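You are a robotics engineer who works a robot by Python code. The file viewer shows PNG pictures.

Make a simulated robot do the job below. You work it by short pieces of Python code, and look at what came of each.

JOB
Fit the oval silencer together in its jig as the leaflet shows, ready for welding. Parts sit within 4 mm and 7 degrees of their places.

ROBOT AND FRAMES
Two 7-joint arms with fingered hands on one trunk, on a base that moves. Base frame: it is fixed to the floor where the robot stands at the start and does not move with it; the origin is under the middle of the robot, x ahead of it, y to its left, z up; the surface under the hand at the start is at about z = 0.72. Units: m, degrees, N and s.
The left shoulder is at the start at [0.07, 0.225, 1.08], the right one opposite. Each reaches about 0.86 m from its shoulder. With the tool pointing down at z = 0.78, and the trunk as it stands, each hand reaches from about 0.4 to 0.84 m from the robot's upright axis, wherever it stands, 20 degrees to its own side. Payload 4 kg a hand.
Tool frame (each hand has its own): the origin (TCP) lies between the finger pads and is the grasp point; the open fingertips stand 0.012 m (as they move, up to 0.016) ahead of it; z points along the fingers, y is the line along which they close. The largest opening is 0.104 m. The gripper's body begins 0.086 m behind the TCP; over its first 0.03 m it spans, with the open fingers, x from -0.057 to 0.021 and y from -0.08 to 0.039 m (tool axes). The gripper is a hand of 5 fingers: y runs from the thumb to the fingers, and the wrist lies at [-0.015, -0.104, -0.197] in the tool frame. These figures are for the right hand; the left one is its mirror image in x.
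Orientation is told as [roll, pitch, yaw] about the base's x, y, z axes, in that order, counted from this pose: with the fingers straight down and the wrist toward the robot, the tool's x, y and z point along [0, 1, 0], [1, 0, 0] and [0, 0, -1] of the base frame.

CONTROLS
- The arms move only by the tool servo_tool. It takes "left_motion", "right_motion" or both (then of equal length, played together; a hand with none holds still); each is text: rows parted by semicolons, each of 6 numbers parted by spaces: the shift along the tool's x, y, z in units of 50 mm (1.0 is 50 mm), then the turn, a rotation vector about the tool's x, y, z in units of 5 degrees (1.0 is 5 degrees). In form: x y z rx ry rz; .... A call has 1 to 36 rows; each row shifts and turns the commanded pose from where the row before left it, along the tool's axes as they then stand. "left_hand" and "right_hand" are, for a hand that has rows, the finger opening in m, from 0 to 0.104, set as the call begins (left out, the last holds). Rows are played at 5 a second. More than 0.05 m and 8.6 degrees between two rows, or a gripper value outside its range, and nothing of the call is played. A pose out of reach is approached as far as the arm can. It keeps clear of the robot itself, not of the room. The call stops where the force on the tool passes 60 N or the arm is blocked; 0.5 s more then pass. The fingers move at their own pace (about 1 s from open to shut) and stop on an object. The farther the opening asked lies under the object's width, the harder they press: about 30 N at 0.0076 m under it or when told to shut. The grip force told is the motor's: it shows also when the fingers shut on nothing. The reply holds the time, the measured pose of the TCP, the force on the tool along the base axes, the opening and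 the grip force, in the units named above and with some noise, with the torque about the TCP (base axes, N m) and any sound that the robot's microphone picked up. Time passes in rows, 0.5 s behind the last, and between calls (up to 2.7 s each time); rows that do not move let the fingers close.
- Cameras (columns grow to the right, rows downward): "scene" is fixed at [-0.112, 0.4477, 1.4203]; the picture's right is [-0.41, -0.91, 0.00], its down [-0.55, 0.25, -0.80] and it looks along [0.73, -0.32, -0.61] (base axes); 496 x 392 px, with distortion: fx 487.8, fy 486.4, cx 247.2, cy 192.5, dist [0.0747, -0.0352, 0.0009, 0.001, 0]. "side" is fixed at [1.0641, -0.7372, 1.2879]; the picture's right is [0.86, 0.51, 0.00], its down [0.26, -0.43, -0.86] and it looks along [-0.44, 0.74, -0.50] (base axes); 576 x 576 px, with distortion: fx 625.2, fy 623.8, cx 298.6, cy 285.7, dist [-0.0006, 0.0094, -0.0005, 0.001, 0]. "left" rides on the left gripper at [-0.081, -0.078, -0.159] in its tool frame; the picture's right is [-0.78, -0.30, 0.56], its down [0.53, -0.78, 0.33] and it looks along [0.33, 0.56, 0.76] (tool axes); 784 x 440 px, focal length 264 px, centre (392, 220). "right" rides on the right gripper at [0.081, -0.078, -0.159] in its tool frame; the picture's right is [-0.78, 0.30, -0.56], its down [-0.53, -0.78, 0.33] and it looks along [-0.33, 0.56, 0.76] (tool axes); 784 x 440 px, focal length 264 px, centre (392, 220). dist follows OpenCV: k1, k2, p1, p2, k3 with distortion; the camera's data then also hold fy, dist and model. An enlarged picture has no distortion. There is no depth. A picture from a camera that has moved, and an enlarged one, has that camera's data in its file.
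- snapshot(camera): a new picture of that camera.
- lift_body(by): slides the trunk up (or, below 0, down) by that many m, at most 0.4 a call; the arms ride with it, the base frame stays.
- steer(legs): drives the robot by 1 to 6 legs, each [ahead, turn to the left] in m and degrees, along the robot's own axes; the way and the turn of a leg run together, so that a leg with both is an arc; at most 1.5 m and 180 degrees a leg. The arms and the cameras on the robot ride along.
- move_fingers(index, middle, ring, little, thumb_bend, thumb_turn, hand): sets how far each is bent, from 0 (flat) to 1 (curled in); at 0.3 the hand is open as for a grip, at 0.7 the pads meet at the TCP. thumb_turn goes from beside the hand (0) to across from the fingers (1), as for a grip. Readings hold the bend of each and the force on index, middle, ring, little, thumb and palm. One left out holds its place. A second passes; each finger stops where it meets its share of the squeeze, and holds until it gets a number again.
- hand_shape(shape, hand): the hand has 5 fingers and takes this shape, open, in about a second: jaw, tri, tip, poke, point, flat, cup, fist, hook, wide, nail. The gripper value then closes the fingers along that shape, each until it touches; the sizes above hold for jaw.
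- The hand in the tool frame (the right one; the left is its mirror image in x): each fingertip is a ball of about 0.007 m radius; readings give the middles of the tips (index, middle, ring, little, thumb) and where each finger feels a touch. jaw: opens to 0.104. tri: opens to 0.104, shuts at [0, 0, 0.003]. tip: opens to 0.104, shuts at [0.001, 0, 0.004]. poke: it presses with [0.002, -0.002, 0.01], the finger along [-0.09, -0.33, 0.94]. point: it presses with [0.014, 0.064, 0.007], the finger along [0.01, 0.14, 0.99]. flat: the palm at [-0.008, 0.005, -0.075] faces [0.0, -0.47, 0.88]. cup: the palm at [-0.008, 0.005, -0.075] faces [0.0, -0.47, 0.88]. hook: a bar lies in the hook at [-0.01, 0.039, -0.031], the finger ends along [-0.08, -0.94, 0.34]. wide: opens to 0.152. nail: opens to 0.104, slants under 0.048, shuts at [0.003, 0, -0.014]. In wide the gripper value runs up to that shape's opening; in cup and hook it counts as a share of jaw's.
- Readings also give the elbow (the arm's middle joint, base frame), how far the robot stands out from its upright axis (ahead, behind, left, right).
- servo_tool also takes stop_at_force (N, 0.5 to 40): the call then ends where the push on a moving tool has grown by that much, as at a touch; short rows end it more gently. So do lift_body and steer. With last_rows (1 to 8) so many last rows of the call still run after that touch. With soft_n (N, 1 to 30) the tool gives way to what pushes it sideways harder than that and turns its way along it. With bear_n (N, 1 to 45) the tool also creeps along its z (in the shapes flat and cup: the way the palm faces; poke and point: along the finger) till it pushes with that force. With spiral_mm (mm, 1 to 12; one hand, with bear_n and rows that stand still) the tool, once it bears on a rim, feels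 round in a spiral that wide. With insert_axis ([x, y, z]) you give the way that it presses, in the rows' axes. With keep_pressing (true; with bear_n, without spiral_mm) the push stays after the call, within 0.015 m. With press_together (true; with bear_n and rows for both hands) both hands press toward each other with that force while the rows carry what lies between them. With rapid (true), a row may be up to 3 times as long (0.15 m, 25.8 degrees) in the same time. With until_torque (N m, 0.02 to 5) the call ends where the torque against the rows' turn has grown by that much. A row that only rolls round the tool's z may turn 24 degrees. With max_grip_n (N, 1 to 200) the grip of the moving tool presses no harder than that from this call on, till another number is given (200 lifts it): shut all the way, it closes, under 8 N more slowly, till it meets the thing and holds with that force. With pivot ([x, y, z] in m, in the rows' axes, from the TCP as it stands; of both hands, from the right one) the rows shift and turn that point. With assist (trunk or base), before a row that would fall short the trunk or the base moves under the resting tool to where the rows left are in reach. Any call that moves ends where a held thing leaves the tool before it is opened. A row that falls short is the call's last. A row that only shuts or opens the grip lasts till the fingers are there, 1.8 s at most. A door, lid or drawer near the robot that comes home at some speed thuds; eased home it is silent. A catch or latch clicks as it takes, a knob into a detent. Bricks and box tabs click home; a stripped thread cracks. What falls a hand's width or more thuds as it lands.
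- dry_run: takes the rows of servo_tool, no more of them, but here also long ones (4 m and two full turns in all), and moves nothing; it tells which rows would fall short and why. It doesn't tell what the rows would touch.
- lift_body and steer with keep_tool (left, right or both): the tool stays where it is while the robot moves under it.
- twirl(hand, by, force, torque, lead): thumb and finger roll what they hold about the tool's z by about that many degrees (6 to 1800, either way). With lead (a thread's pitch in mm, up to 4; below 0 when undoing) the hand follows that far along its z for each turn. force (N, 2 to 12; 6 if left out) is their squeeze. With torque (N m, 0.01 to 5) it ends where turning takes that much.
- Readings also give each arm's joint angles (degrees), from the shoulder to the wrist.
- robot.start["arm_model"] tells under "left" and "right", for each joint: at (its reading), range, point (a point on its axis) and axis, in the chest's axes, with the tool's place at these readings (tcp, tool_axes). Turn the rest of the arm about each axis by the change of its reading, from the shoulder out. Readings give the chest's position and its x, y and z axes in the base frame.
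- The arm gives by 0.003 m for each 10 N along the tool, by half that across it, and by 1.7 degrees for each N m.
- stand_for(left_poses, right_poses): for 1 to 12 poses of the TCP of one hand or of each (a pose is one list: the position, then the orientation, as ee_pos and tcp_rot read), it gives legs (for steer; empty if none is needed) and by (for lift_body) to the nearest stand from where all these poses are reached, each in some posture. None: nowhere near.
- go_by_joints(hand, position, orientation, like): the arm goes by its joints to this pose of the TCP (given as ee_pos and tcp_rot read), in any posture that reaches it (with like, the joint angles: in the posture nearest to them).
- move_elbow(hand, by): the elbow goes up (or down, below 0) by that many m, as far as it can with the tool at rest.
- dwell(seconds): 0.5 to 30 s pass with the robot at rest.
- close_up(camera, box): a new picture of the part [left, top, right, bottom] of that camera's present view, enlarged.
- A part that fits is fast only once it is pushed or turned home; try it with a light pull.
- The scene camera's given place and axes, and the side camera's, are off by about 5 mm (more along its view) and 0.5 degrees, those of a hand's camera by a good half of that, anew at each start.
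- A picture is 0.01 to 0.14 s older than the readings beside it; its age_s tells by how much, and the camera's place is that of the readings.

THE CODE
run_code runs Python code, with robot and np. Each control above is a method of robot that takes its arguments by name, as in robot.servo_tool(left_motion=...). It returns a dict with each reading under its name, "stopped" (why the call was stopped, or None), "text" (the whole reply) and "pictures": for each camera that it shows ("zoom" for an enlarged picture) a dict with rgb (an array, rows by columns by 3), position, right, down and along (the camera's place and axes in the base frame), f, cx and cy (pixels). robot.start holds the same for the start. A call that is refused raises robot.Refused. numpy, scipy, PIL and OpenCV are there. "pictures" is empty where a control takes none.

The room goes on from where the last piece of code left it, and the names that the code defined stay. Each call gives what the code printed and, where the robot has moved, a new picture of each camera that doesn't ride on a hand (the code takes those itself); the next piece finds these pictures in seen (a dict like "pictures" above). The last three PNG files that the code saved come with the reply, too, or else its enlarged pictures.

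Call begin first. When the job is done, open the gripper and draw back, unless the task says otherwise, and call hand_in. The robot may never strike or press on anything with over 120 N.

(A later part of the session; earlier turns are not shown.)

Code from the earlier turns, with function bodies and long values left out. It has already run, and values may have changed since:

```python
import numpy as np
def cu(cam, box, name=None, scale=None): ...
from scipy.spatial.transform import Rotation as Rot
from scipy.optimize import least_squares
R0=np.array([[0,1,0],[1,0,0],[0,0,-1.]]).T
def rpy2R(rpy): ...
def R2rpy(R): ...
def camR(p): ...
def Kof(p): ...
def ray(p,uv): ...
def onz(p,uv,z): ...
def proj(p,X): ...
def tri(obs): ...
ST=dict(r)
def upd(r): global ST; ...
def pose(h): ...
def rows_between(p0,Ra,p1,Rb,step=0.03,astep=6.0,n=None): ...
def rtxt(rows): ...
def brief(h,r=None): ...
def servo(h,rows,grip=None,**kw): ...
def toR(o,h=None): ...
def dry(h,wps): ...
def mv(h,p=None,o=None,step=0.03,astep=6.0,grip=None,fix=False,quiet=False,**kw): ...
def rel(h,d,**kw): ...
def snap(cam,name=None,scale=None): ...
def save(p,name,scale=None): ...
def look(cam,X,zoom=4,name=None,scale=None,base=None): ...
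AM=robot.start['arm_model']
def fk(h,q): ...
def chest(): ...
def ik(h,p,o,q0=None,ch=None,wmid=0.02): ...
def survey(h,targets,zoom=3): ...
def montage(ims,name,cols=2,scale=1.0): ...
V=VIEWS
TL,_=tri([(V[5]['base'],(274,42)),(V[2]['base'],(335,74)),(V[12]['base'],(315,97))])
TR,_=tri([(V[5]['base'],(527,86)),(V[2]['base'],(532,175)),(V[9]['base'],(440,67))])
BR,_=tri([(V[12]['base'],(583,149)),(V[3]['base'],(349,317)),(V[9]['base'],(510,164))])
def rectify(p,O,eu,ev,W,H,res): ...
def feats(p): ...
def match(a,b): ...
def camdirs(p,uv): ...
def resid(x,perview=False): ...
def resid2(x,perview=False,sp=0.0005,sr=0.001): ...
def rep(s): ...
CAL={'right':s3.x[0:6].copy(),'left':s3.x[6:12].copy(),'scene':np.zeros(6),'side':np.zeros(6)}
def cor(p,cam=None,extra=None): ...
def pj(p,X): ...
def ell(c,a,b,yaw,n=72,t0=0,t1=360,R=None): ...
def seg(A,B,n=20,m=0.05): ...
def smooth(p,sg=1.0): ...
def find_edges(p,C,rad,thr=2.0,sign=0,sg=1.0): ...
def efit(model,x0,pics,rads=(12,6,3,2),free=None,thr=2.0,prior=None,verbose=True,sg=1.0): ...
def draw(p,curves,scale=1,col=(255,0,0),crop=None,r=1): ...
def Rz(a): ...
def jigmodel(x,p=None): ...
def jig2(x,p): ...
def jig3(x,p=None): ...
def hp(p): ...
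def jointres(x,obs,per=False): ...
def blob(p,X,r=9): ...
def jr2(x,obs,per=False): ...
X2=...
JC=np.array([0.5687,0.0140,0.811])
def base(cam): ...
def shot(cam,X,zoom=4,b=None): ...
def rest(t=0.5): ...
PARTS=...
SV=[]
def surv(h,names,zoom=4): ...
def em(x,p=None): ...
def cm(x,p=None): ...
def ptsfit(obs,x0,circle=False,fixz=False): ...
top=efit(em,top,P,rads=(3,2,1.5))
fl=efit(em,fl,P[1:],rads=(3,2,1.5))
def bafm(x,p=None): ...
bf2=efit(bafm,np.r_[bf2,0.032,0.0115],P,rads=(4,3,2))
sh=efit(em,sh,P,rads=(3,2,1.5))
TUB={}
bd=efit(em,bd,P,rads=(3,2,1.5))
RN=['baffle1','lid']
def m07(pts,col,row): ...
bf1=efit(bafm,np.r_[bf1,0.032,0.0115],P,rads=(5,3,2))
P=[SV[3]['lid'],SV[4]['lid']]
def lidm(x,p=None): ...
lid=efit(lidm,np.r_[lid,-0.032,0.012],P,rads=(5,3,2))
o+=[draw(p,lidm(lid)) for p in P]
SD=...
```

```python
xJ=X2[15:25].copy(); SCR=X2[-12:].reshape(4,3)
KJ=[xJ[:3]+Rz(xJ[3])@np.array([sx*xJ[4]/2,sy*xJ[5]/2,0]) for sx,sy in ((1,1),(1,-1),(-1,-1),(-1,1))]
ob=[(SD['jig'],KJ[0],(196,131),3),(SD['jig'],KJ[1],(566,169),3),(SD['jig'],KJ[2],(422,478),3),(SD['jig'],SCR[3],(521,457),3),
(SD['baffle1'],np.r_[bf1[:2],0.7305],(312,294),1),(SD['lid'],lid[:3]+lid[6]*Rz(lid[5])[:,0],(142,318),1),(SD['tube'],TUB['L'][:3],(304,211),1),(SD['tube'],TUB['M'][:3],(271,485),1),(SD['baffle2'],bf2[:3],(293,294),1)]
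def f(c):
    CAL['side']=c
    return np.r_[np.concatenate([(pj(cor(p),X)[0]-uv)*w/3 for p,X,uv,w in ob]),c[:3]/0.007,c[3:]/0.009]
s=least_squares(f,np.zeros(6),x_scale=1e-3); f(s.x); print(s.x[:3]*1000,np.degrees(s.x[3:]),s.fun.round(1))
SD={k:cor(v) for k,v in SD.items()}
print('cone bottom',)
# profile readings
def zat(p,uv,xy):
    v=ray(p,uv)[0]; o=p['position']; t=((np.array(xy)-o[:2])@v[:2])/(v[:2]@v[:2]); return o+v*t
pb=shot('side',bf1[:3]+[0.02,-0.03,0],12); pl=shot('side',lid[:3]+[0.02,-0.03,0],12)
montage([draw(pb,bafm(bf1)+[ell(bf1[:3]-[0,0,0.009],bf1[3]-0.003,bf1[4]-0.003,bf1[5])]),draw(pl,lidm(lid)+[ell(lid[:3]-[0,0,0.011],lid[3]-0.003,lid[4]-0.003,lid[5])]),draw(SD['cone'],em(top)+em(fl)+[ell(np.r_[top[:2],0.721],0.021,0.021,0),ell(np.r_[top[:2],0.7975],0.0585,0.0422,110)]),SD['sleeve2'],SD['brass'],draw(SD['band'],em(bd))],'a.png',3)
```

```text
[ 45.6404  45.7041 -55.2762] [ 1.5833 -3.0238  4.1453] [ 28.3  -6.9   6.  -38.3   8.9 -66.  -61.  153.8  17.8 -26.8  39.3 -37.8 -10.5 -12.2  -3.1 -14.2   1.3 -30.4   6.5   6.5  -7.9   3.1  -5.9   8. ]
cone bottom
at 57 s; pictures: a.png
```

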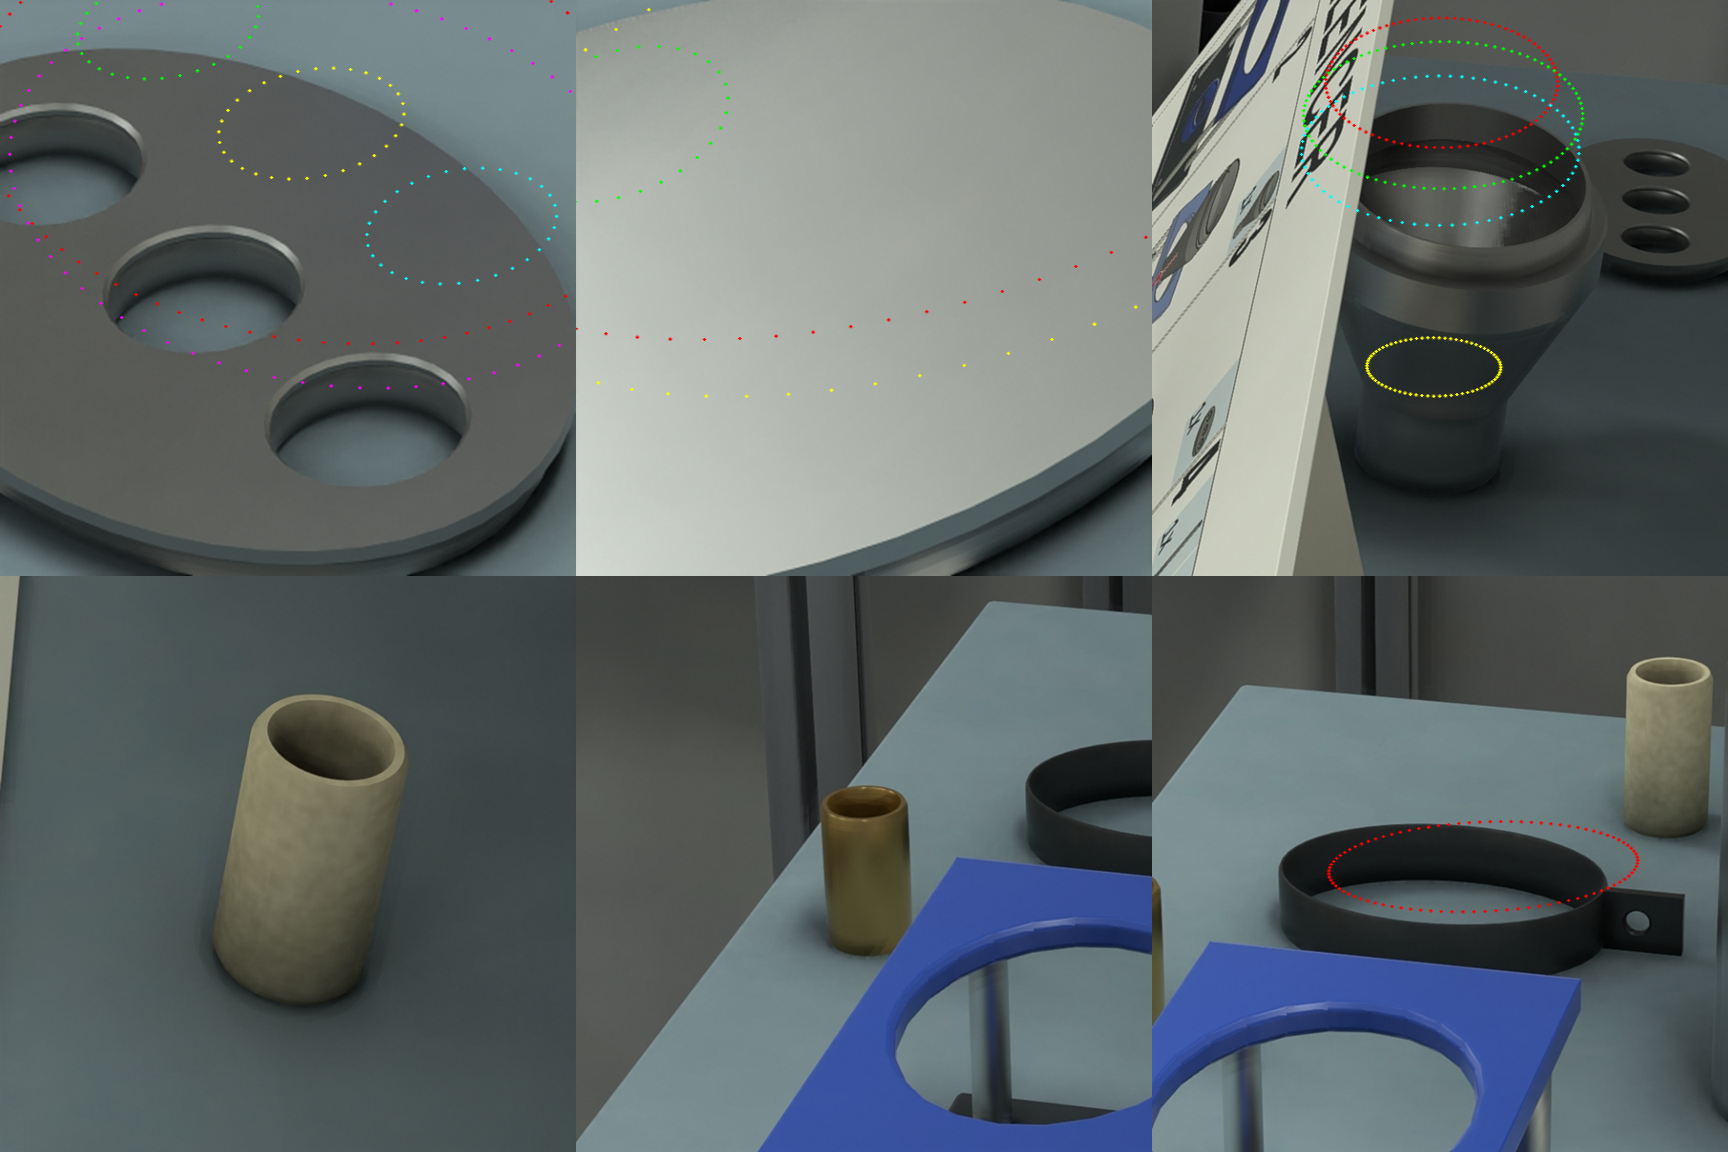

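```python
ob[3]=(SD['jig'],SCR[2],(521,457),3)
s=least_squares(f,np.zeros(6),x_scale=1e-3); f(s.x); print(s.x[:3]*1000,np.degrees(s.x[3:]),s.fun.round(1))
SD={k:cor(v) for k,v in SD.items()}
pb=shot('side',bf1[:3]+[0.02,-0.03,0],12); pl=shot('side',lid[:3]+[0.02,-0.03,0],12)
montage([draw(pb,bafm(bf1)+[ell(bf1[:3]-[0,0,0.009],bf1[3]-0.003,bf1[4]-0.003,bf1[5])]),draw(pl,lidm(lid)+[ell(lid[:3]-[0,0,0.011],lid[3]-0.003,lid[4]-0.003,lid[5])]),draw(SD['cone'],em(top)+em(fl)+[ell(np.r_[top[:2],0.721],0.021,0.021,0),ell(np.r_[top[:2],0.7975],0.0585,0.0422,110)]),draw(SD['baffle2'],bafm(bf2)),draw(SD['jig'],jig3(xJ)[:5]),draw(SD['band'],em(bd))],'a.png',3)
```

```text
[-4.3564  0.1901 -2.3299] [0.0187 0.0876 0.0432] [ 0.7 -0.  -0.8 -0.2  0.5 -0.7 -0.9  1.1 -1.8 -0.6  1.2  0.6  0.6 -0.6  1.5  1.2  0.  -1.3 -0.6  0.  -0.3  0.   0.2  0.1]
at 57 s; pictures: a.png
```

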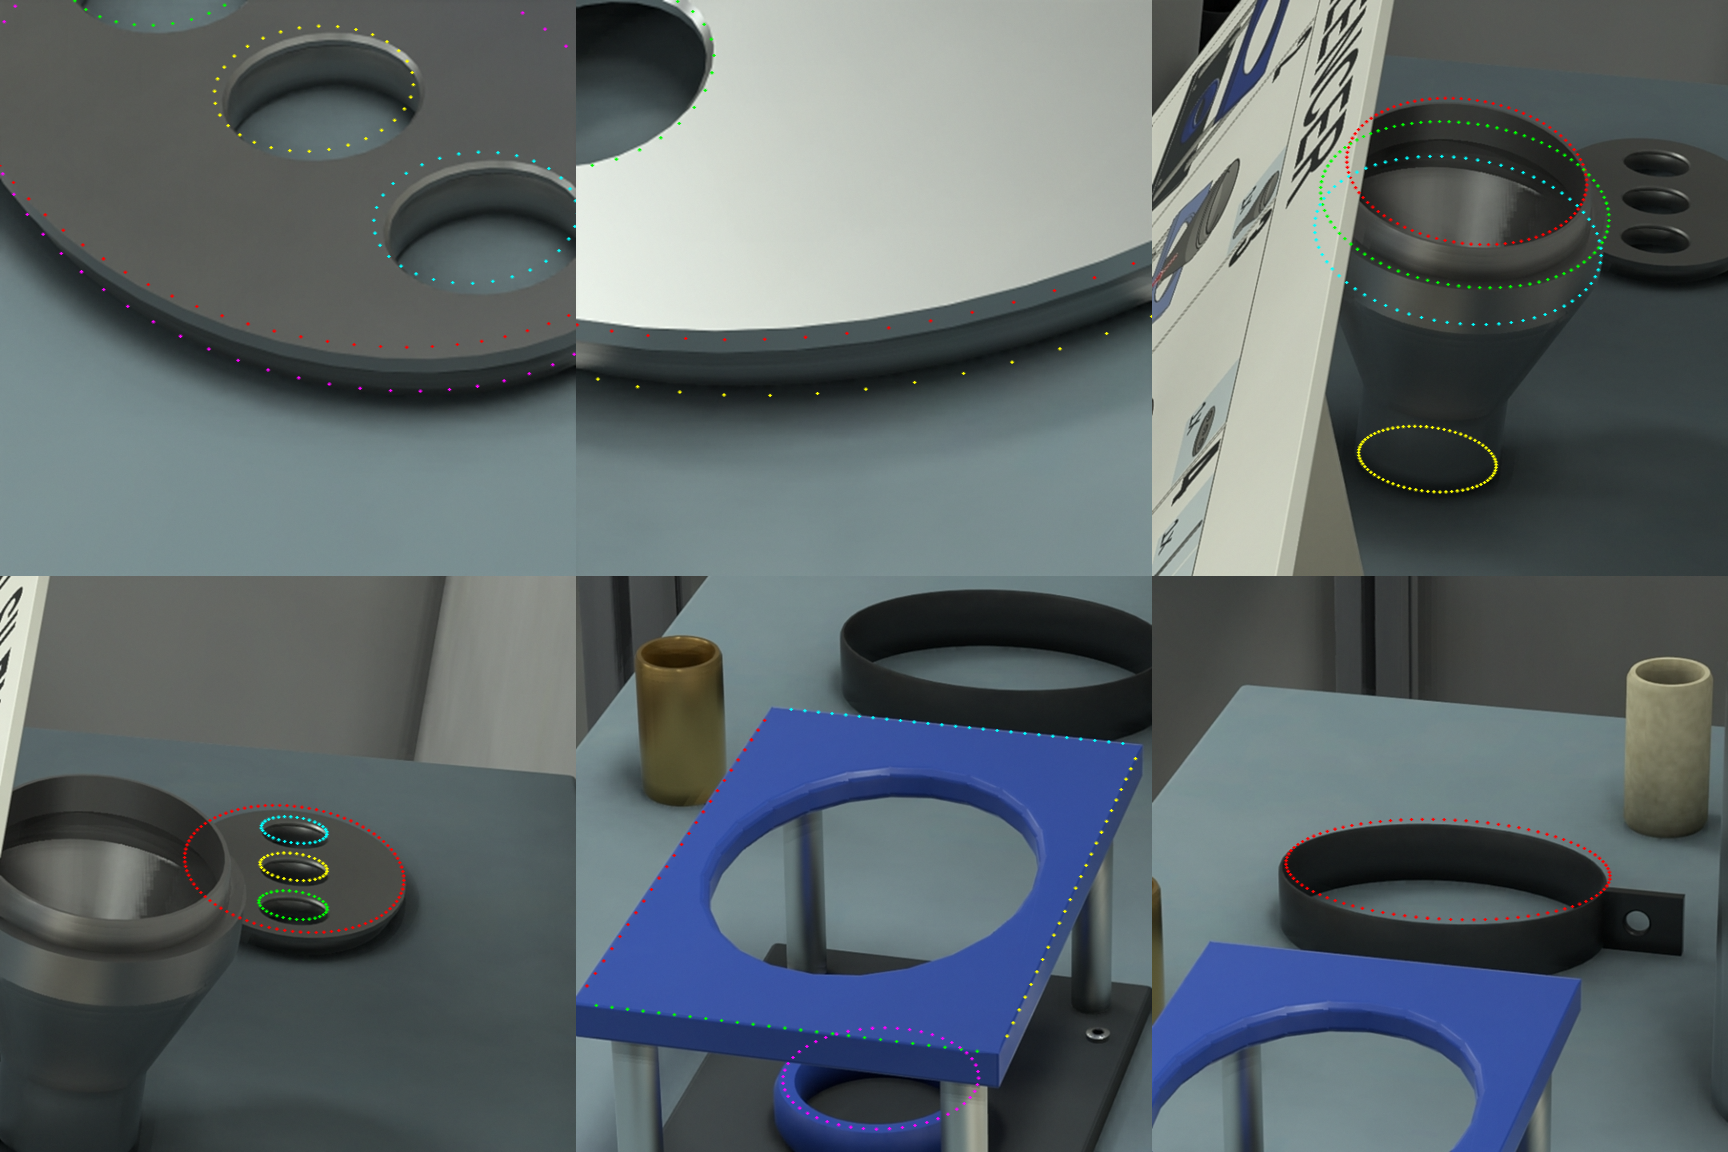

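```python
TY=17.6; RT=Rz(TY)
def B2T(X): return np.array(X,float)@RT
def T2B(U): return np.array(U,float)@RT.T
sdb=base('side'); TZ=0.7205
for n,uv in dict(FL=(264,193),BL=(530,215),front=(30,497),back=(576,470),leafBR=(271,469),standBR=(435,502),standBL=(451,311),strutR1=(430,449),strutR0=(310,430),strutL1=(442,336),sleeve2=(491,429),nb1=(0,495),nb2=(440,576)).items():
    print(n,B2T(onz(sdb,uv,TZ)))
Bs=[cor(v['base']) for v in V]
print('FR corner',B2T(onz(Bs[4],(490,377),TZ)),B2T(onz(Bs[9],(643,129),TZ)))
print('TL',B2T(TL),B2T(TR),B2T(BR))
x=ptsfit([(Bs[1],[(141,235),(110,160),(90,320),(10,362)]),(Bs[0],[(145,400),(100,335),(20,312)]),(Bs[8],[(636,270),(690,190),(700,375)]),(Bs[11],[(522,370),(620,303),(740,370)]),(Bs[4],[(243,365),(160,293),(40,325)])],[0,0,0.2,0.3],circle=True); print('base',x)
mv('right',(0.42,-0.42,1.05),(0,0,0))
print(dry('right',[((0.33,-0.42,0.98),(0,15,0))])[:100])
p1=base('right'); 
mv('right',(0.60,-0.50,1.08),(0,-15,15)); p2=base('right')
montage([p1,p2],'a.png',1,1.5)
```

```text
FL [0.3826 0.3388 0.7205]
BL [0.9987 0.3473 0.7205]
front [ 0.3765 -0.6156  0.7205]
back [ 0.9891 -0.4297  0.7205]
leafBR [ 0.6334 -0.5118  0.7205]
standBR [ 0.8271 -0.517   0.7205]
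standBL [ 0.8357 -0.1017  0.7205]
strutR1 [ 0.8174 -0.4346  0.7205]
strutR0 [ 0.6648 -0.4358  0.7205]
strutL1 [ 0.8235 -0.1803  0.7205]
sleeve2 [ 0.8924 -0.3804  0.7205]
nb1 [ 0.3414 -0.6208  0.7205]
nb2 [ 0.8359 -0.61    0.7205]
FR corner [ 0.3823 -0.6721  0.7205] [ 0.3783 -0.6632  0.7205]
TL [ 0.7869 -0.1045  0.988 ] [ 0.7766 -0.5143  0.9901] [ 0.6388 -0.5285  0.7213]
base [ 0.0289 -0.0023  0.2431  0.2596]
right t=59.5 pos=[0.4201, -0.4201, 1.0499] rot=[0.0, -0.2, 0.1] F=[1.0, -0.2, -0.3] T=[0.01, 0.02, 0.0] w=0.1038 g=0.0 | right joints allow a turn about the tool's z of: [70.0, -200.0]
every row is in reach
right fingertips at the last pose, as now bent (base frame): [[0.385, -0.414, 
right t=61.4 pos=[0.6002, -0.4994, 1.0798] rot=[0.0, -14.6, 15.0] F=[-0.9, -0.6, -0.2] T=[0.0, 0.0, -0.01] w=0.1038 g=0.0 | right joints allow a turn about the tool's z of: [190.0, -80.0]
at 61 s; pictures: scene, side, a.png
```

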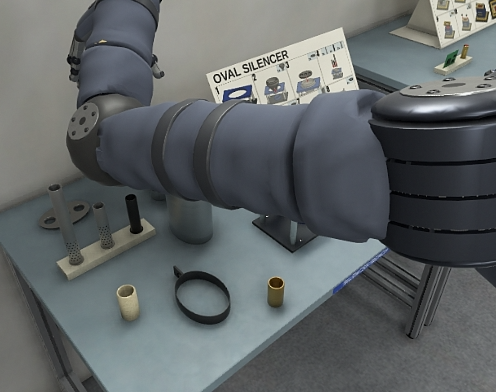

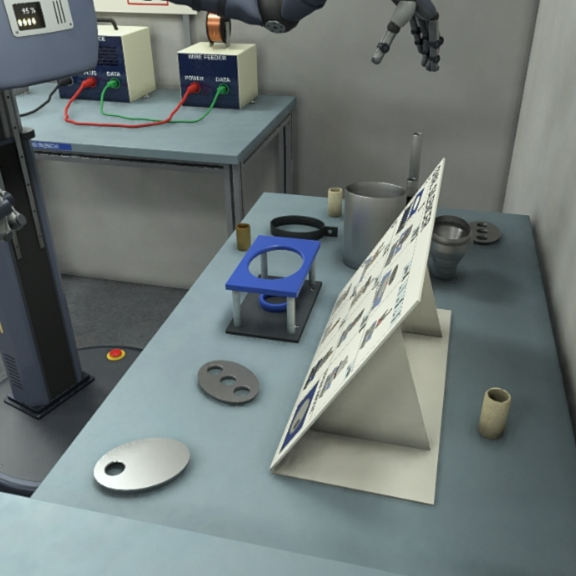

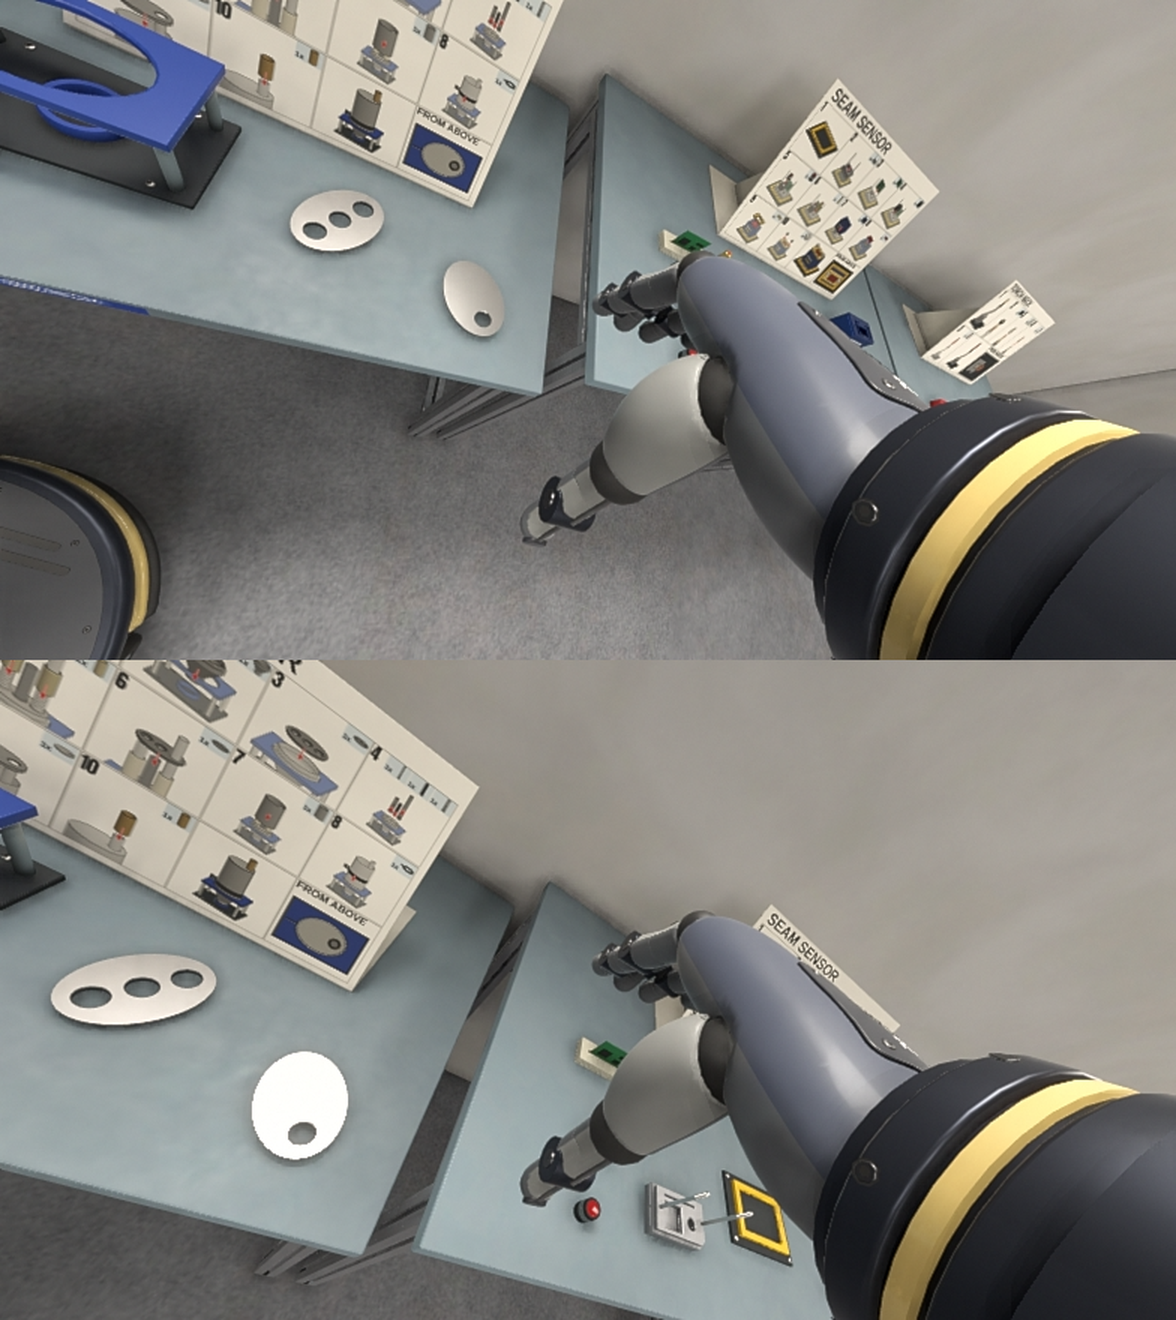

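```python
for n,a,b in [('nbFL',(586,378),(415,586)),('nbBL',(606,73),(549,222)),('ourFR',(541,389),(363,590)),('ourBR',(570,104),(513,245)),('foot',(412,432),(258,612)),('foot2',(443,436),(300,622)),('seamTL',(838,79),(769,244)),('leafBR',(471,207),(352,331)),('pcb',(660,235),(577,383))]:
    X,res=tri([(p1,np.array(a)/1.5),(p2,np.array(b)/1.5)]); print(n,B2T(X),res)
for h in ('left','right'):
    pts=np.array(AM[h]['point']); print(np.linalg.norm(pts[3]-pts[1]),np.linalg.norm(pts[5]-pts[3]))
sdb=base('side')
for n,uv in dict(colR_top=(42,176),colR_bot=(82,378),trunk=(100,85),trunkbot=(95,150),trunkbot0=(109,143)).items(): print(n,zat(sdb,uv,(0.05,0.05)))
save(cu('side',[0,0,288,288]),'a.png'); save(cu('side',[0,220,288,508]),'b.png')
```

```text
nbFL [ 0.3825 -0.6927  0.7967] [0.0014 0.0014]
nbBL [ 0.9967 -0.6933  0.8157] [0.0009 0.0009]
ourFR [ 0.3823 -0.6691  0.7151] [0.0006 0.0006]
ourBR [ 0.9791 -0.6637  0.7329] [0. 0.]
foot [ 0.4084 -0.6282  0.0396] [0.0008 0.0008]
foot2 [ 0.4056 -0.7068  0.0593] [0.0012 0.0012]
seamTL [ 0.8612 -0.9505  1.0896] [0.0003 0.0003]
leafBR [ 0.6428 -0.5215  0.7127] [0.0001 0.0001]
pcb [ 0.655  -0.8079  0.8262] [0.0006 0.0006]
0.33065766284784626 0.3106298440266163
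0.33062495368619715 0.3106101414957342
colR_top [0.0223 0.0117 0.8538]
colR_bot [0.0176 0.0047 0.3489]
trunk [0.11   0.1166 1.0199]
trunkbot [0.0896 0.096  0.8946]
trunkbot0 [0.11   0.1165 0.9066]
at 61 s; pictures: a.png, b.png
```

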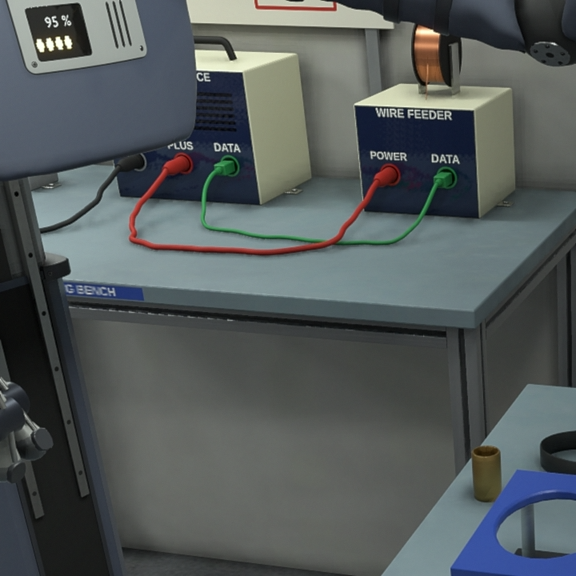

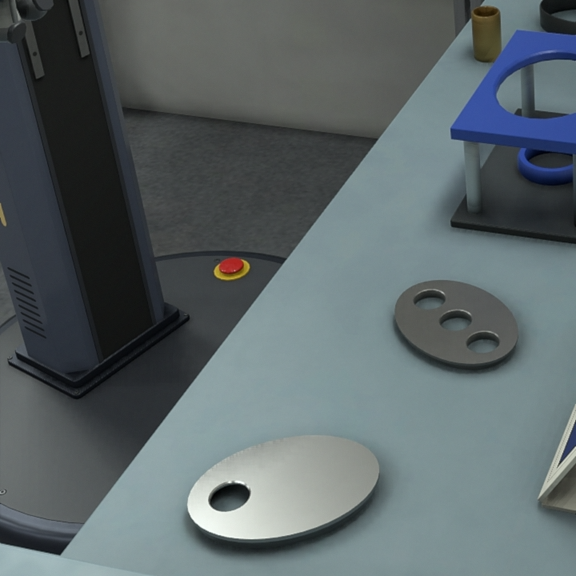

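```python
from scipy.spatial import cKDTree
def quad(A,B,C,d=0.008):
    A,B,C=map(np.array,(A,B,C)); n=int(np.linalg.norm(B-A)/d)+2; m=int(np.linalg.norm(C-A)/d)+2
    s,t=np.meshgrid(np.linspace(0,1,n),np.linspace(0,1,m)); return (A+s[...,None]*(B-A)+t[...,None]*(C-A)).reshape(-1,3), s.ravel(), t.ravel()
pts=[quad((0.637,-0.52,0.722),(0.787,-0.52,0.99),(0.637,-0.10,0.722))[0]]
for v in (-0.436,-0.18):
    P,s_,t_=quad((0.665,v,0.722),(0.825,v,0.722),(0.755,v,0.93)); pts.append(P[s_+t_<=1])
LEAFP=np.concatenate(pts); LEAFT=cKDTree(LEAFP)
def boxd(P,lo,hi):
    q=np.maximum(np.array(lo)-P,P-np.array(hi)); return np.linalg.norm(np.maximum(q,0),axis=1)+np.minimum(q.max(1),0)
def envd(P):
    return dict(leaf=LEAFT.query(P)[0],wall=1.0-P[:,0],nb=boxd(P,(0.38,-2,0),(1.0,-0.69,0.815)),nbstuff=boxd(P,(0.42,-2,0),(1.0,-0.79,0.87)),table=boxd(P,(0.38,-0.67,0.62),(1,0.345,0.7205)))
def handsph(h,open_=0.052):
    s=1 if h=='right' else -1
    S=[(0.006,open_+0.007,0.003,0.009),(-0.011,open_+0.007,0.003,0.009),(-0.028,open_+0.007,0,0.009),(-0.043,0.057,-0.019,0.009),(0,-open_-0.007,0.002,0.01),
       (0,-0.055,-0.04,0.014),(-0.003,-0.05,-0.085,0.022),(0.008,0.055,-0.035,0.012),(-0.02,0.055,-0.04,0.015),(-0.045,0.045,-0.05,0.012),(0.005,0.02,-0.085,0.02),(-0.04,0.015,-0.09,0.02),(-0.015,-0.03,-0.12,0.04),(-0.015,-0.07,-0.155,0.042),(0.081,-0.078,-0.159,0.025),(0.09,-0.092,-0.18,0.025)]
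    S=np.array(S); S[:,0]*=s; return S
def armsph(h,q,cp,cR,open_=0.052):
    t,R,pts=fk(h,q); t=cR@t+cp; R=cR@R; pts=pts@cR.T+cp
    S=handsph(h,open_); out=[np.c_[S[:,:3]@R.T+t,S[:,3]]]
    for a,b,r in ((1,3,0.058),(3,5,0.046)):
        out.append(np.c_[seg(pts[a],pts[b],9,0),np.full(9,r)])
    return np.concatenate(out),t,R,pts
def clear(S):
    return {k:(d-S[:,3]) for k,d in envd(S[:,:3]).items()}
def tiltR(yaw,tilt): return Rz(yaw)@Rot.from_euler('x',tilt,degrees=True).as_matrix()@R0   # tilt>0: hand's body leans to the right
SL2=np.array([0.8924,-0.3804,0.765])
rg=np.array(AM['right']['range']); mid=rg.mean(1); half=(rg[:,1]-rg[:,0])/2
def plan(z0):
    def f(z):
        q=z[:7]; cp=np.array([z[7],z[8],z[9]]); cR=Rz(z[10]); yaw,tilt=z[11],z[12]
        S,t,R,pts=armsph('right',q,cp,cR,0.035); c=clear(S)
        out=[(t-SL2)*100,Rot.from_matrix(tiltR(yaw,tilt).T@R).as_rotvec()*30,0.3*((q-mid)/half)**5,[max(0,35-q[3])*0.05]]
        out+=[np.maximum(0,0.06-c['leaf'])*20,np.maximum(0,0.05-c['wall'])*20,np.maximum(0,0.05-c['nb'])*20,np.maximum(0,0.012-c['table'])*20]
        out.append([max(0,0.37-np.hypot(z[7]-0.41,z[8]+0.63))*50,max(0,0.37-np.hypot(z[7]-0.41,z[8]+0.71))*50,max(0,z[7]-0.16)*30,max(0,abs(tilt-35)-15)*0.1,z[10]*0.001])
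        return np.concatenate(out)
    s=least_squares(f,z0,x_scale=np.r_[np.ones(7)*30,0.1,0.1,0.1,30,30,30],max_nfev=100); z=s.x
    S,t,R,pts=armsph('right',z[:7],z[7:10],Rz(z[10]),0.035)
    print(z[:7].round(0),z[7:].round(3),round(s.cost,3),{k:round(v.min(),3) for k,v in clear(S).items()},pts[3].round(2),pts[5].round(2)); return z
for hd in (0,30,60):
    for q in ([60,20,-60,40,50,-60,20],[50,60,-40,40,90,-60,-30]):
        plan(np.r_[q,0.12,-0.4,1.1,hd,35,40])
```

```text
[ 47.  71. -53.  73. 132. -42.  -2.] [ 0.16  -0.357  0.999 32.758 23.883 51.173] 0.579 {'leaf': np.float64(0.036), 'wall': np.float64(0.026), 'nb': np.float64(0.049), 'nbstuff': np.float64(0.035), 'table': np.float64(0.014)} [ 0.59 -0.71  0.92] [ 0.86 -0.57  0.88]
[ 26.  42. -26.  32.  52. -20.  34.] [  0.147  -0.061   1.336  25.326 -24.964  16.201] 4.205 {'leaf': np.float64(-0.038), 'wall': np.float64(0.044), 'nb': np.float64(0.229), 'nbstuff': np.float64(0.328), 'table': np.float64(0.027)} [ 0.51 -0.37  1.12] [ 0.77 -0.4   0.95]
[ 36.  68. -27.  35. 122. -40.   1.] [ 0.043 -0.755  1.021 75.967 23.319 51.105] 0.576 {'leaf': np.float64(0.036), 'wall': np.float64(0.026), 'nb': np.float64(0.049), 'nbstuff': np.float64(0.027), 'table': np.float64(0.014)} [ 0.59 -0.73  0.93] [ 0.86 -0.57  0.88]
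[ 47.  71. -53.  73. 132. -42.  -2.] [ 0.16  -0.357  0.999 32.752 23.884 51.173] 0.579 {'leaf': np.float64(0.036), 'wall': np.float64(0.026), 'nb': np.float64(0.049), 'nbstuff': np.float64(0.035), 'table': np.float64(0.014)} [ 0.59 -0.71  0.92] [ 0.86 -0.57  0.88]
[ 49.  47. -54.  26.  49. -34.  61.] [ -0.003  -0.312   1.219  43.699 -22.279  13.595] 4.404 {'leaf': np.float64(-0.036), 'wall': np.float64(0.042), 'nb': np.float64(0.229), 'nbstuff': np.float64(0.327), 'table': np.float64(0.029)} [ 0.5  -0.46  1.07] [ 0.78 -0.4   0.95]
[ 56.  44. -17.  31.  44. -51.  16.] [  0.081   0.048   1.086  15.884 -26.335  16.03 ] 4.519 {'leaf': np.float64(-0.039), 'wall': np.float64(0.045), 'nb': np.float64(0.226), 'nbstuff': np.float64(0.326), 'table': np.float64(0.027)} [ 0.47 -0.31  0.97] [ 0.77 -0.4   0.95]
at 61 s; pictures: none, as the robot has not moved
```

```python
def tR(yaw,tilt,pit): return Rz(yaw)@Rot.from_euler('y',pit,degrees=True).as_matrix()@Rot.from_euler('x',tilt,degrees=True).as_matrix()@R0
def plan2(z0,pmax,tmax=85,op=0.03):
    def f(z):
        q=z[:7]; cp=np.array([z[7],z[8],z[9]]); cR=Rz(z[10])
        S,t,R,pts=armsph('right',q,cp,cR,op); c=clear(S)
        out=[(t-SL2)*100,Rot.from_matrix(tR(*z[11:14]).T@R).as_rotvec()*30,0.3*((q-mid)/half)**5,[max(0,45-q[3])*0.05]]
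        out+=[np.maximum(0,0.07-c['leaf'])*20,np.maximum(0,0.06-c['wall'])*20,np.maximum(0,0.06-c['nb'])*20,np.maximum(0,0.06-c['nbstuff'])*20,np.maximum(0,0.012-c['table'])*50]
        out.append([max(0,0.38-np.hypot(z[7]-0.41,z[8]+0.63))*50,max(0,0.38-np.hypot(z[7]-0.41,z[8]+0.71))*50,max(0,z[7]-0.18)*30,max(0,z[12]-tmax)*0.3,z[10]*0.002,max(0,abs(z[13])-pmax)*0.3,max(0,1.1-z[9])*5])
        return np.concatenate(out)
    s=least_squares(f,z0,x_scale=np.r_[np.ones(7)*30,0.1,0.1,0.1,30,30,30,30],max_nfev=100); z=s.x
    S,t,R,pts=armsph('right',z[:7],z[7:10],Rz(z[10]),op)
    print(z[:7].round(0),z[7:].round(3),round(s.cost,3),{k:(float(round(v.min(),3)),int(v.argmin())) for k,v in clear(S).items()},pts[3].round(2),pts[5].round(2)); return z
for pm in (0,15,30):
    for tm in (45,60,85):
        z=plan2(np.r_[47,71,-53,73,132,-42,-2,0.16,-0.357,1.05,32,24,tm,0],pm,tm)
```

```text
[ 43.  70. -50.  71. 131. -50. -13.] [ 0.182 -0.329  1.033 31.965 32.281 45.491 -0.023] 1.706 {'leaf': (0.041, 5), 'wall': (0.025, 9), 'nb': (0.076, 28), 'nbstuff': (0.069, 24), 'table': (0.015, 2)} [ 0.6  -0.69  0.95] [ 0.88 -0.56  0.89]
[ 31.  66. -46.  66. 152. -43. -23.] [ 0.181 -0.328  1.081 31.574 21.687 60.059  0.179] 1.274 {'leaf': (0.033, 5), 'wall': (0.028, 8), 'nb': (0.056, 31), 'nbstuff': (0.078, 24), 'table': (0.009, 3)} [ 0.59 -0.69  0.96] [ 0.86 -0.58  0.85]
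[ 28.  66. -45.  65. 155. -43. -25.] [ 0.181 -0.328  1.087 32.289 21.24  61.232  0.188] 1.272 {'leaf': (0.033, 5), 'wall': (0.028, 8), 'nb': (0.055, 31), 'nbstuff': (0.082, 24), 'table': (0.008, 3)} [ 0.59 -0.69  0.96] [ 0.86 -0.59  0.85]
[ 47.  71. -53.  74. 124. -49.   3.] [ 0.182 -0.329  1.023 31.524 26.338 45.682  6.805] 1.695 {'leaf': (0.042, 5), 'wall': (0.027, 8), 'nb': (0.076, 24), 'nbstuff': (0.064, 24), 'table': (0.011, 2)} [ 0.6  -0.7   0.95] [ 0.88 -0.56  0.9 ]
[ 35.  67. -46.  71. 136. -41.   1.] [ 0.181 -0.328  1.058 29.619 16.778 60.087  8.576] 1.2 {'leaf': (0.037, 5), 'wall': (0.03, 8), 'nb': (0.06, 29), 'nbstuff': (0.06, 24), 'table': (0.003, 3)} [ 0.58 -0.7   0.95] [ 0.85 -0.58  0.87]
[ 35.  67. -48.  71. 141. -39.  -1.] [ 0.181 -0.328  1.063 29.621 15.966 61.856  8.868] 1.193 {'leaf': (0.036, 5), 'wall': (0.03, 8), 'nb': (0.059, 30), 'nbstuff': (0.063, 24), 'table': (0.002, 3)} [ 0.58 -0.7   0.95] [ 0.85 -0.58  0.86]
[ 47.  71. -53.  74. 124. -49.   3.] [ 0.182 -0.329  1.023 31.524 26.338 45.682  6.805] 1.695 {'leaf': (0.042, 5), 'wall': (0.027, 8), 'nb': (0.076, 24), 'nbstuff': (0.064, 24), 'table': (0.011, 2)} [ 0.6  -0.7   0.95] [ 0.88 -0.56  0.9 ]
[ 35.  67. -46.  71. 136. -41.   1.] [ 0.181 -0.328  1.058 29.619 16.778 60.087  8.576] 1.2 {'leaf': (0.037, 5), 'wall': (0.03, 8), 'nb': (0.06, 29), 'nbstuff': (0.06, 24), 'table': (0.003, 3)} [ 0.58 -0.7   0.95] [ 0.85 -0.58  0.87]
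[ 36.  67. -49.  71. 141. -39.  -2.] [ 0.181 -0.328  1.063 29.512 15.969 61.899  8.844] 1.193 {'leaf': (0.036, 5), 'wall': (0.03, 8), 'nb': (0.059, 30), 'nbstuff': (0.064, 24), 'table': (0.002, 3)} [ 0.58 -0.7   0.95] [ 0.85 -0.58  0.86]
at 61 s; pictures: none, as the robot has not moved
```

```python
mv('left',(0.42,0.30,1.15),(0,0,0))
mv('right',(0.48,-0.15,1.02),(0,0,17.6))
ims=[]
def tips(h): return np.array(ST[h+'_fingertips'])
def grip(h,w,n=5,**kw):
    r=servo(h,[np.zeros(6)]*n,w,**kw); return r
for shp in ('tri','tip','nail','jaw'):
    upd(robot.hand_shape(shape=shp,hand='right'))
    for w in (0.08,0.03):
        grip('right',w); print(shp,w,ST['right_grip_width'],ST['right_bend'],ST['right_fingertips'])
        ims.append(shot('side',pose('right')[0]+[0,0,0.05],3.5))
montage(ims,'a.png',4,0.75)
```

```text
left t=63.9 pos=[0.42, 0.301, 1.1523] rot=[-0.1, 0.2, 0.1] F=[-0.4, -0.6, 0.9] T=[-0.05, 0.03, -0.04] w=0.1038 g=0.2 | left joints allow a turn about the tool's z of: [210.0, -130.0]
right t=67.0 pos=[0.481, -0.1507, 1.0197] rot=[-0.1, -0.1, 17.8] F=[0.5, -0.7, 0.3] T=[-0.01, -0.02, 0.0] w=0.1038 g=0.1 | right joints allow a turn about the tool's z of: [110.0, -220.0]
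tri 0.08 0.081 [0.39, 0.39, 0.95, 0.96, 0.39, 0.98] [[0.0087, 0.0474, 0.0036], [-0.0087, 0.0468, 0.0042], [-0.0254, -0.0071, -0.0543], [-0.036, -0.0086, -0.0618], [-0.0002, -0.0485, 0.0022]]
tri 0.03 0.0282 [0.58, 0.59, 0.95, 0.96, 0.59, 1.0] [[0.0088, 0.022, 0.0033], [-0.0084, 0.0218, 0.0043], [-0.0254, -0.0071, -0.0543], [-0.0376, -0.0076, -0.0618], [0.0002, -0.0228, 0.0029]]
tip 0.08 0.0787 [0.39, 0.93, 0.95, 0.96, 0.4, 0.99] [[-0.0001, 0.0466, 0.0035], [-0.0089, -0.0042, -0.0478], [-0.0254, -0.0071, -0.0543], [-0.0356, -0.0089, -0.0629], [-0.0002, -0.048, 0.0029]]
tip 0.03 0.0295 [0.58, 0.93, 0.95, 0.96, 0.59, 1.0] [[-0.0003, 0.0204, 0.0041], [-0.0089, -0.0042, -0.0478], [-0.0247, -0.0072, -0.0562], [-0.0356, -0.0089, -0.0629], [0.0, -0.0224, 0.0038]]
nail 0.08 0.0814 [0.39, 0.93, 0.95, 0.96, 0.39, 0.99] [[-0.0001, 0.0461, 0.0035], [-0.0089, -0.0042, -0.0478], [-0.0249, -0.0079, -0.0554], [-0.0356, -0.0089, -0.0629], [-0.0002, -0.0479, 0.0032]]
nail 0.03 0.0305 [0.7, 0.93, 0.95, 0.96, 0.5, 1.0] [[0.0017, 0.0227, -0.0144], [-0.0089, -0.0042, -0.0478], [-0.0239, -0.007, -0.0553], [-0.0356, -0.0089, -0.0629], [0.0012, -0.0228, -0.0145]]
jaw 0.08 0.0794 [0.39, 0.39, 0.39, 0.39, 0.4, 0.99] [[0.0067, 0.0465, 0.0041], [-0.0107, 0.0478, 0.0036], [-0.0281, 0.0478, 0.0006], [-0.0434, 0.0484, -0.0145], [0.0007, -0.0479, 0.0025]]
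jaw 0.03 0.0303 [0.59, 0.59, 0.59, 0.58, 0.58, 1.0] [[0.0056, 0.023, 0.0037], [-0.0116, 0.0215, 0.0043], [-0.028, 0.0224, 0.0001], [-0.0431, 0.0247, -0.0119], [0.0003, -0.023, 0.0035]]
at 86 s; pictures: scene, side, a.png
```

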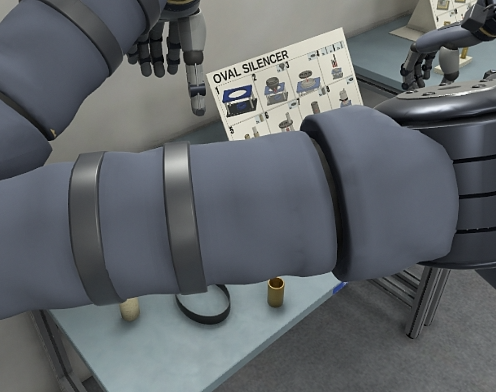

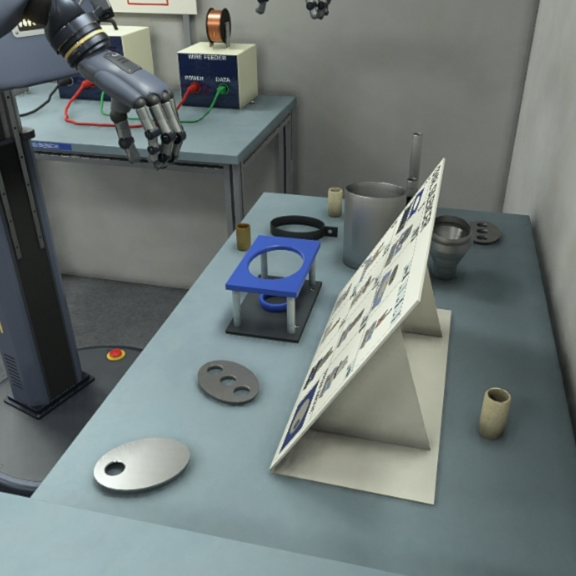

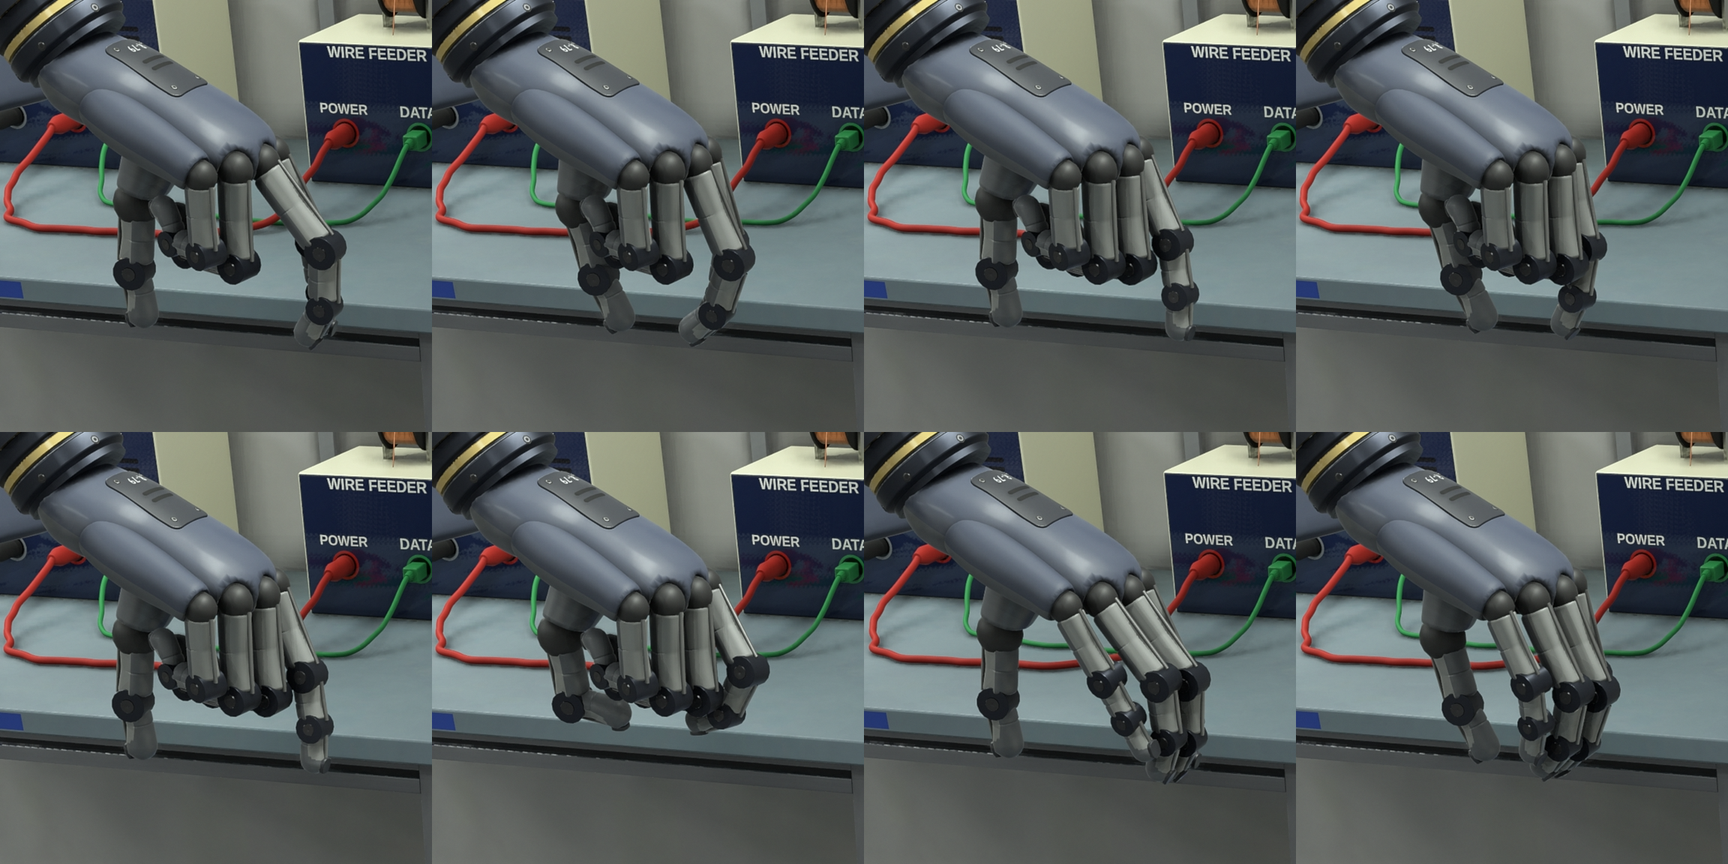

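```python
def handsph(h,open_=0.052,shape='tri'):
    s=1 if h=='right' else -1
    S=[(0.009,open_+0.007,0.003,0.009),(-0.009,open_+0.007,0.003,0.009),(-0.025,0.025,-0.035,0.012),(-0.041,0.018,-0.042,0.011),(0,-open_-0.007,0.002,0.01),
       (0,-0.02-open_*0.8,-0.025,0.013),(-0.003,-0.05,-0.08,0.022),(0.008,0.025+open_*0.6,-0.035,0.012),(-0.01,0.025+open_*0.6,-0.035,0.012),(-0.045,0.012,-0.075,0.012),(0.005,0.02,-0.085,0.02),(-0.04,0.015,-0.09,0.02),(-0.015,-0.03,-0.12,0.04),(-0.015,-0.07,-0.155,0.042),(0.081,-0.078,-0.159,0.025),(0.09,-0.092,-0.18,0.025)]
    S=np.array(S); S[:,0]*=s; return S
STAND=(0.16,-0.34,30); CZ=1.08
ch=(np.array([STAND[0],STAND[1],CZ]),Rz(STAND[2]))
WP=[((0.60,-0.58,1.08),25,20),((0.76,-0.64,1.03),25,45),((0.885,-0.58,0.97),25,47),((0.892,-0.47,0.87),25,47),((0.892,-0.40,0.81),25,47),((0.892,-0.3804,0.765),25,47)]
q=np.array([70,60,-80,100,80,-60,20.])
for (a,ya,ta),(b,yb,tb) in zip(WP[:-1],WP[1:]):
    for t in (0,0.5,1)[(0 if a==WP[0][0] else 1):]:
        p=np.array(a)*(1-t)+np.array(b)*t
        q,e,ea,pts=ik('right',p,tiltR(ya*(1-t)+yb*t,ta*(1-t)+tb*t),q,ch,wmid=0.01)
        S,_,_,_=armsph('right',q,*ch,0.03)
        print(p.round(3),q.round(0),round(e,4),{k:(float(round(v.min(),3)),int(v.argmin())) for k,v in clear(S).items()},pts[3].round(2))
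```

```text
[ 0.6  -0.58  1.08] [ 98. 123. -55. 124. 121. -86.  21.] 0.0 {'leaf': (0.171, 1), 'wall': (0.338, 11), 'nb': (0.201, 24), 'nbstuff': (0.159, 24), 'table': (0.299, 20)} [ 0.33 -0.83  1.07]
[ 0.68  -0.61   1.055] [100. 117. -70. 105. 123. -81.  10.] 0.0 {'leaf': (0.112, 1), 'wall': (0.252, 11), 'nb': (0.192, 24), 'nbstuff': (0.142, 24), 'table': (0.294, 21)} [ 0.37 -0.83  1.06]
[ 0.76 -0.64  1.03] [105. 106. -85.  80. 132. -81.  -2.] 0.0 {'leaf': (0.097, 0), 'wall': (0.168, 11), 'nb': (0.191, 24), 'nbstuff': (0.136, 24), 'table': (0.292, 1)} [ 0.43 -0.81  1.06]
[ 0.822 -0.61   1.   ] [ 93.  96. -84.  70. 138. -74.  -8.] 0.0 {'leaf': (0.086, 0), 'wall': (0.105, 11), 'nb': (0.177, 3), 'nbstuff': (0.153, 24), 'table': (0.262, 1)} [ 0.48 -0.79  1.08]
[ 0.885 -0.58   0.97 ] [ 44.  78. -25.  55. 124. -79.  -8.] 0.0 {'leaf': (0.09, 4), 'wall': (0.042, 11), 'nb': (0.156, 3), 'nbstuff': (0.117, 24), 'table': (0.232, 1)} [ 0.55 -0.75  1.04]
[ 0.889 -0.525  0.92 ] [ 30.  68.  -6.  63. 111. -76.  -3.] 0.0 {'leaf': (0.082, 5), 'wall': (0.039, 11), 'nb': (0.11, 24), 'nbstuff': (0.072, 24), 'table': (0.182, 1)} [ 0.55 -0.73  0.98]
[ 0.892 -0.47   0.87 ] [ 28.  59.  -2.  66. 101. -72.  -0.] 0.0 {'leaf': (0.061, 14), 'wall': (0.035, 11), 'nb': (0.065, 24), 'nbstuff': (0.059, 24), 'table': (0.132, 1)} [ 0.56 -0.69  0.94]
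[ 0.892 -0.435  0.84 ] [ 28.  54.  -4.  67.  97. -69.   0.] 0.0 {'leaf': (0.038, 14), 'wall': (0.035, 11), 'nb': (0.045, 24), 'nbstuff': (0.065, 24), 'table': (0.102, 1)} [ 0.56 -0.68  0.92]
[ 0.892 -0.4    0.81 ] [ 28.  49.  -5.  67.  93. -66.   1.] 0.0 {'leaf': (0.027, 15), 'wall': (0.035, 11), 'nb': (0.033, 24), 'nbstuff': (0.08, 24), 'table': (0.072, 1)} [ 0.56 -0.66  0.9 ]
[ 0.892 -0.39   0.788] [ 28.  46.  -5.  65.  91. -65.  -1.] 0.0 {'leaf': (0.028, 15), 'wall': (0.035, 11), 'nb': (0.028, 24), 'nbstuff': (0.09, 24), 'table': (0.049, 1)} [ 0.56 -0.64  0.89]
[ 0.892 -0.38   0.765] [ 28.  44.  -5.  63.  90. -64.  -4.] 0.0 {'leaf': (0.026, 30), 'wall': (0.035, 11), 'nb': (0.028, 24), 'nbstuff': (0.101, 24), 'table': (0.027, 1)} [ 0.56 -0.63  0.88]
at 86 s; pictures: none, as the robot has not moved
```

```python
upd(robot.hand_shape(shape='tri',hand='right'))
mv('right',(0.42,-0.27,1.15),(0,0,0),grip=0.06)
def robT():
    x,y,h=ST['robot x, y, heading']; return B2T((x,y,0))[:2],h-TY
def wrap(a): return (a+180)%360-180
r=upd(robot.steer(legs=[[0,-47.2],[0.2,0]])); print(r['stopped'],robT(),ST['stands out'])
pL=base('left'); pR=base('right'); montage([pL,pR],'a.png')
```

```text
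right t=88.6 pos=[0.422, -0.2709, 1.1504] rot=[-0.2, 0.0, 0.1] F=[-0.4, 0.4, 0.1] T=[-0.01, -0.04, -0.05] w=0.0590 g=0.1 | right joints allow a turn about the tool's z of: [130.0, -220.0]
None (array([ 0.0873, -0.18  ]), -64.7) [0.498, 0.27, 0.617, 0.608]
at 93 s; pictures: scene, side, a.png
```

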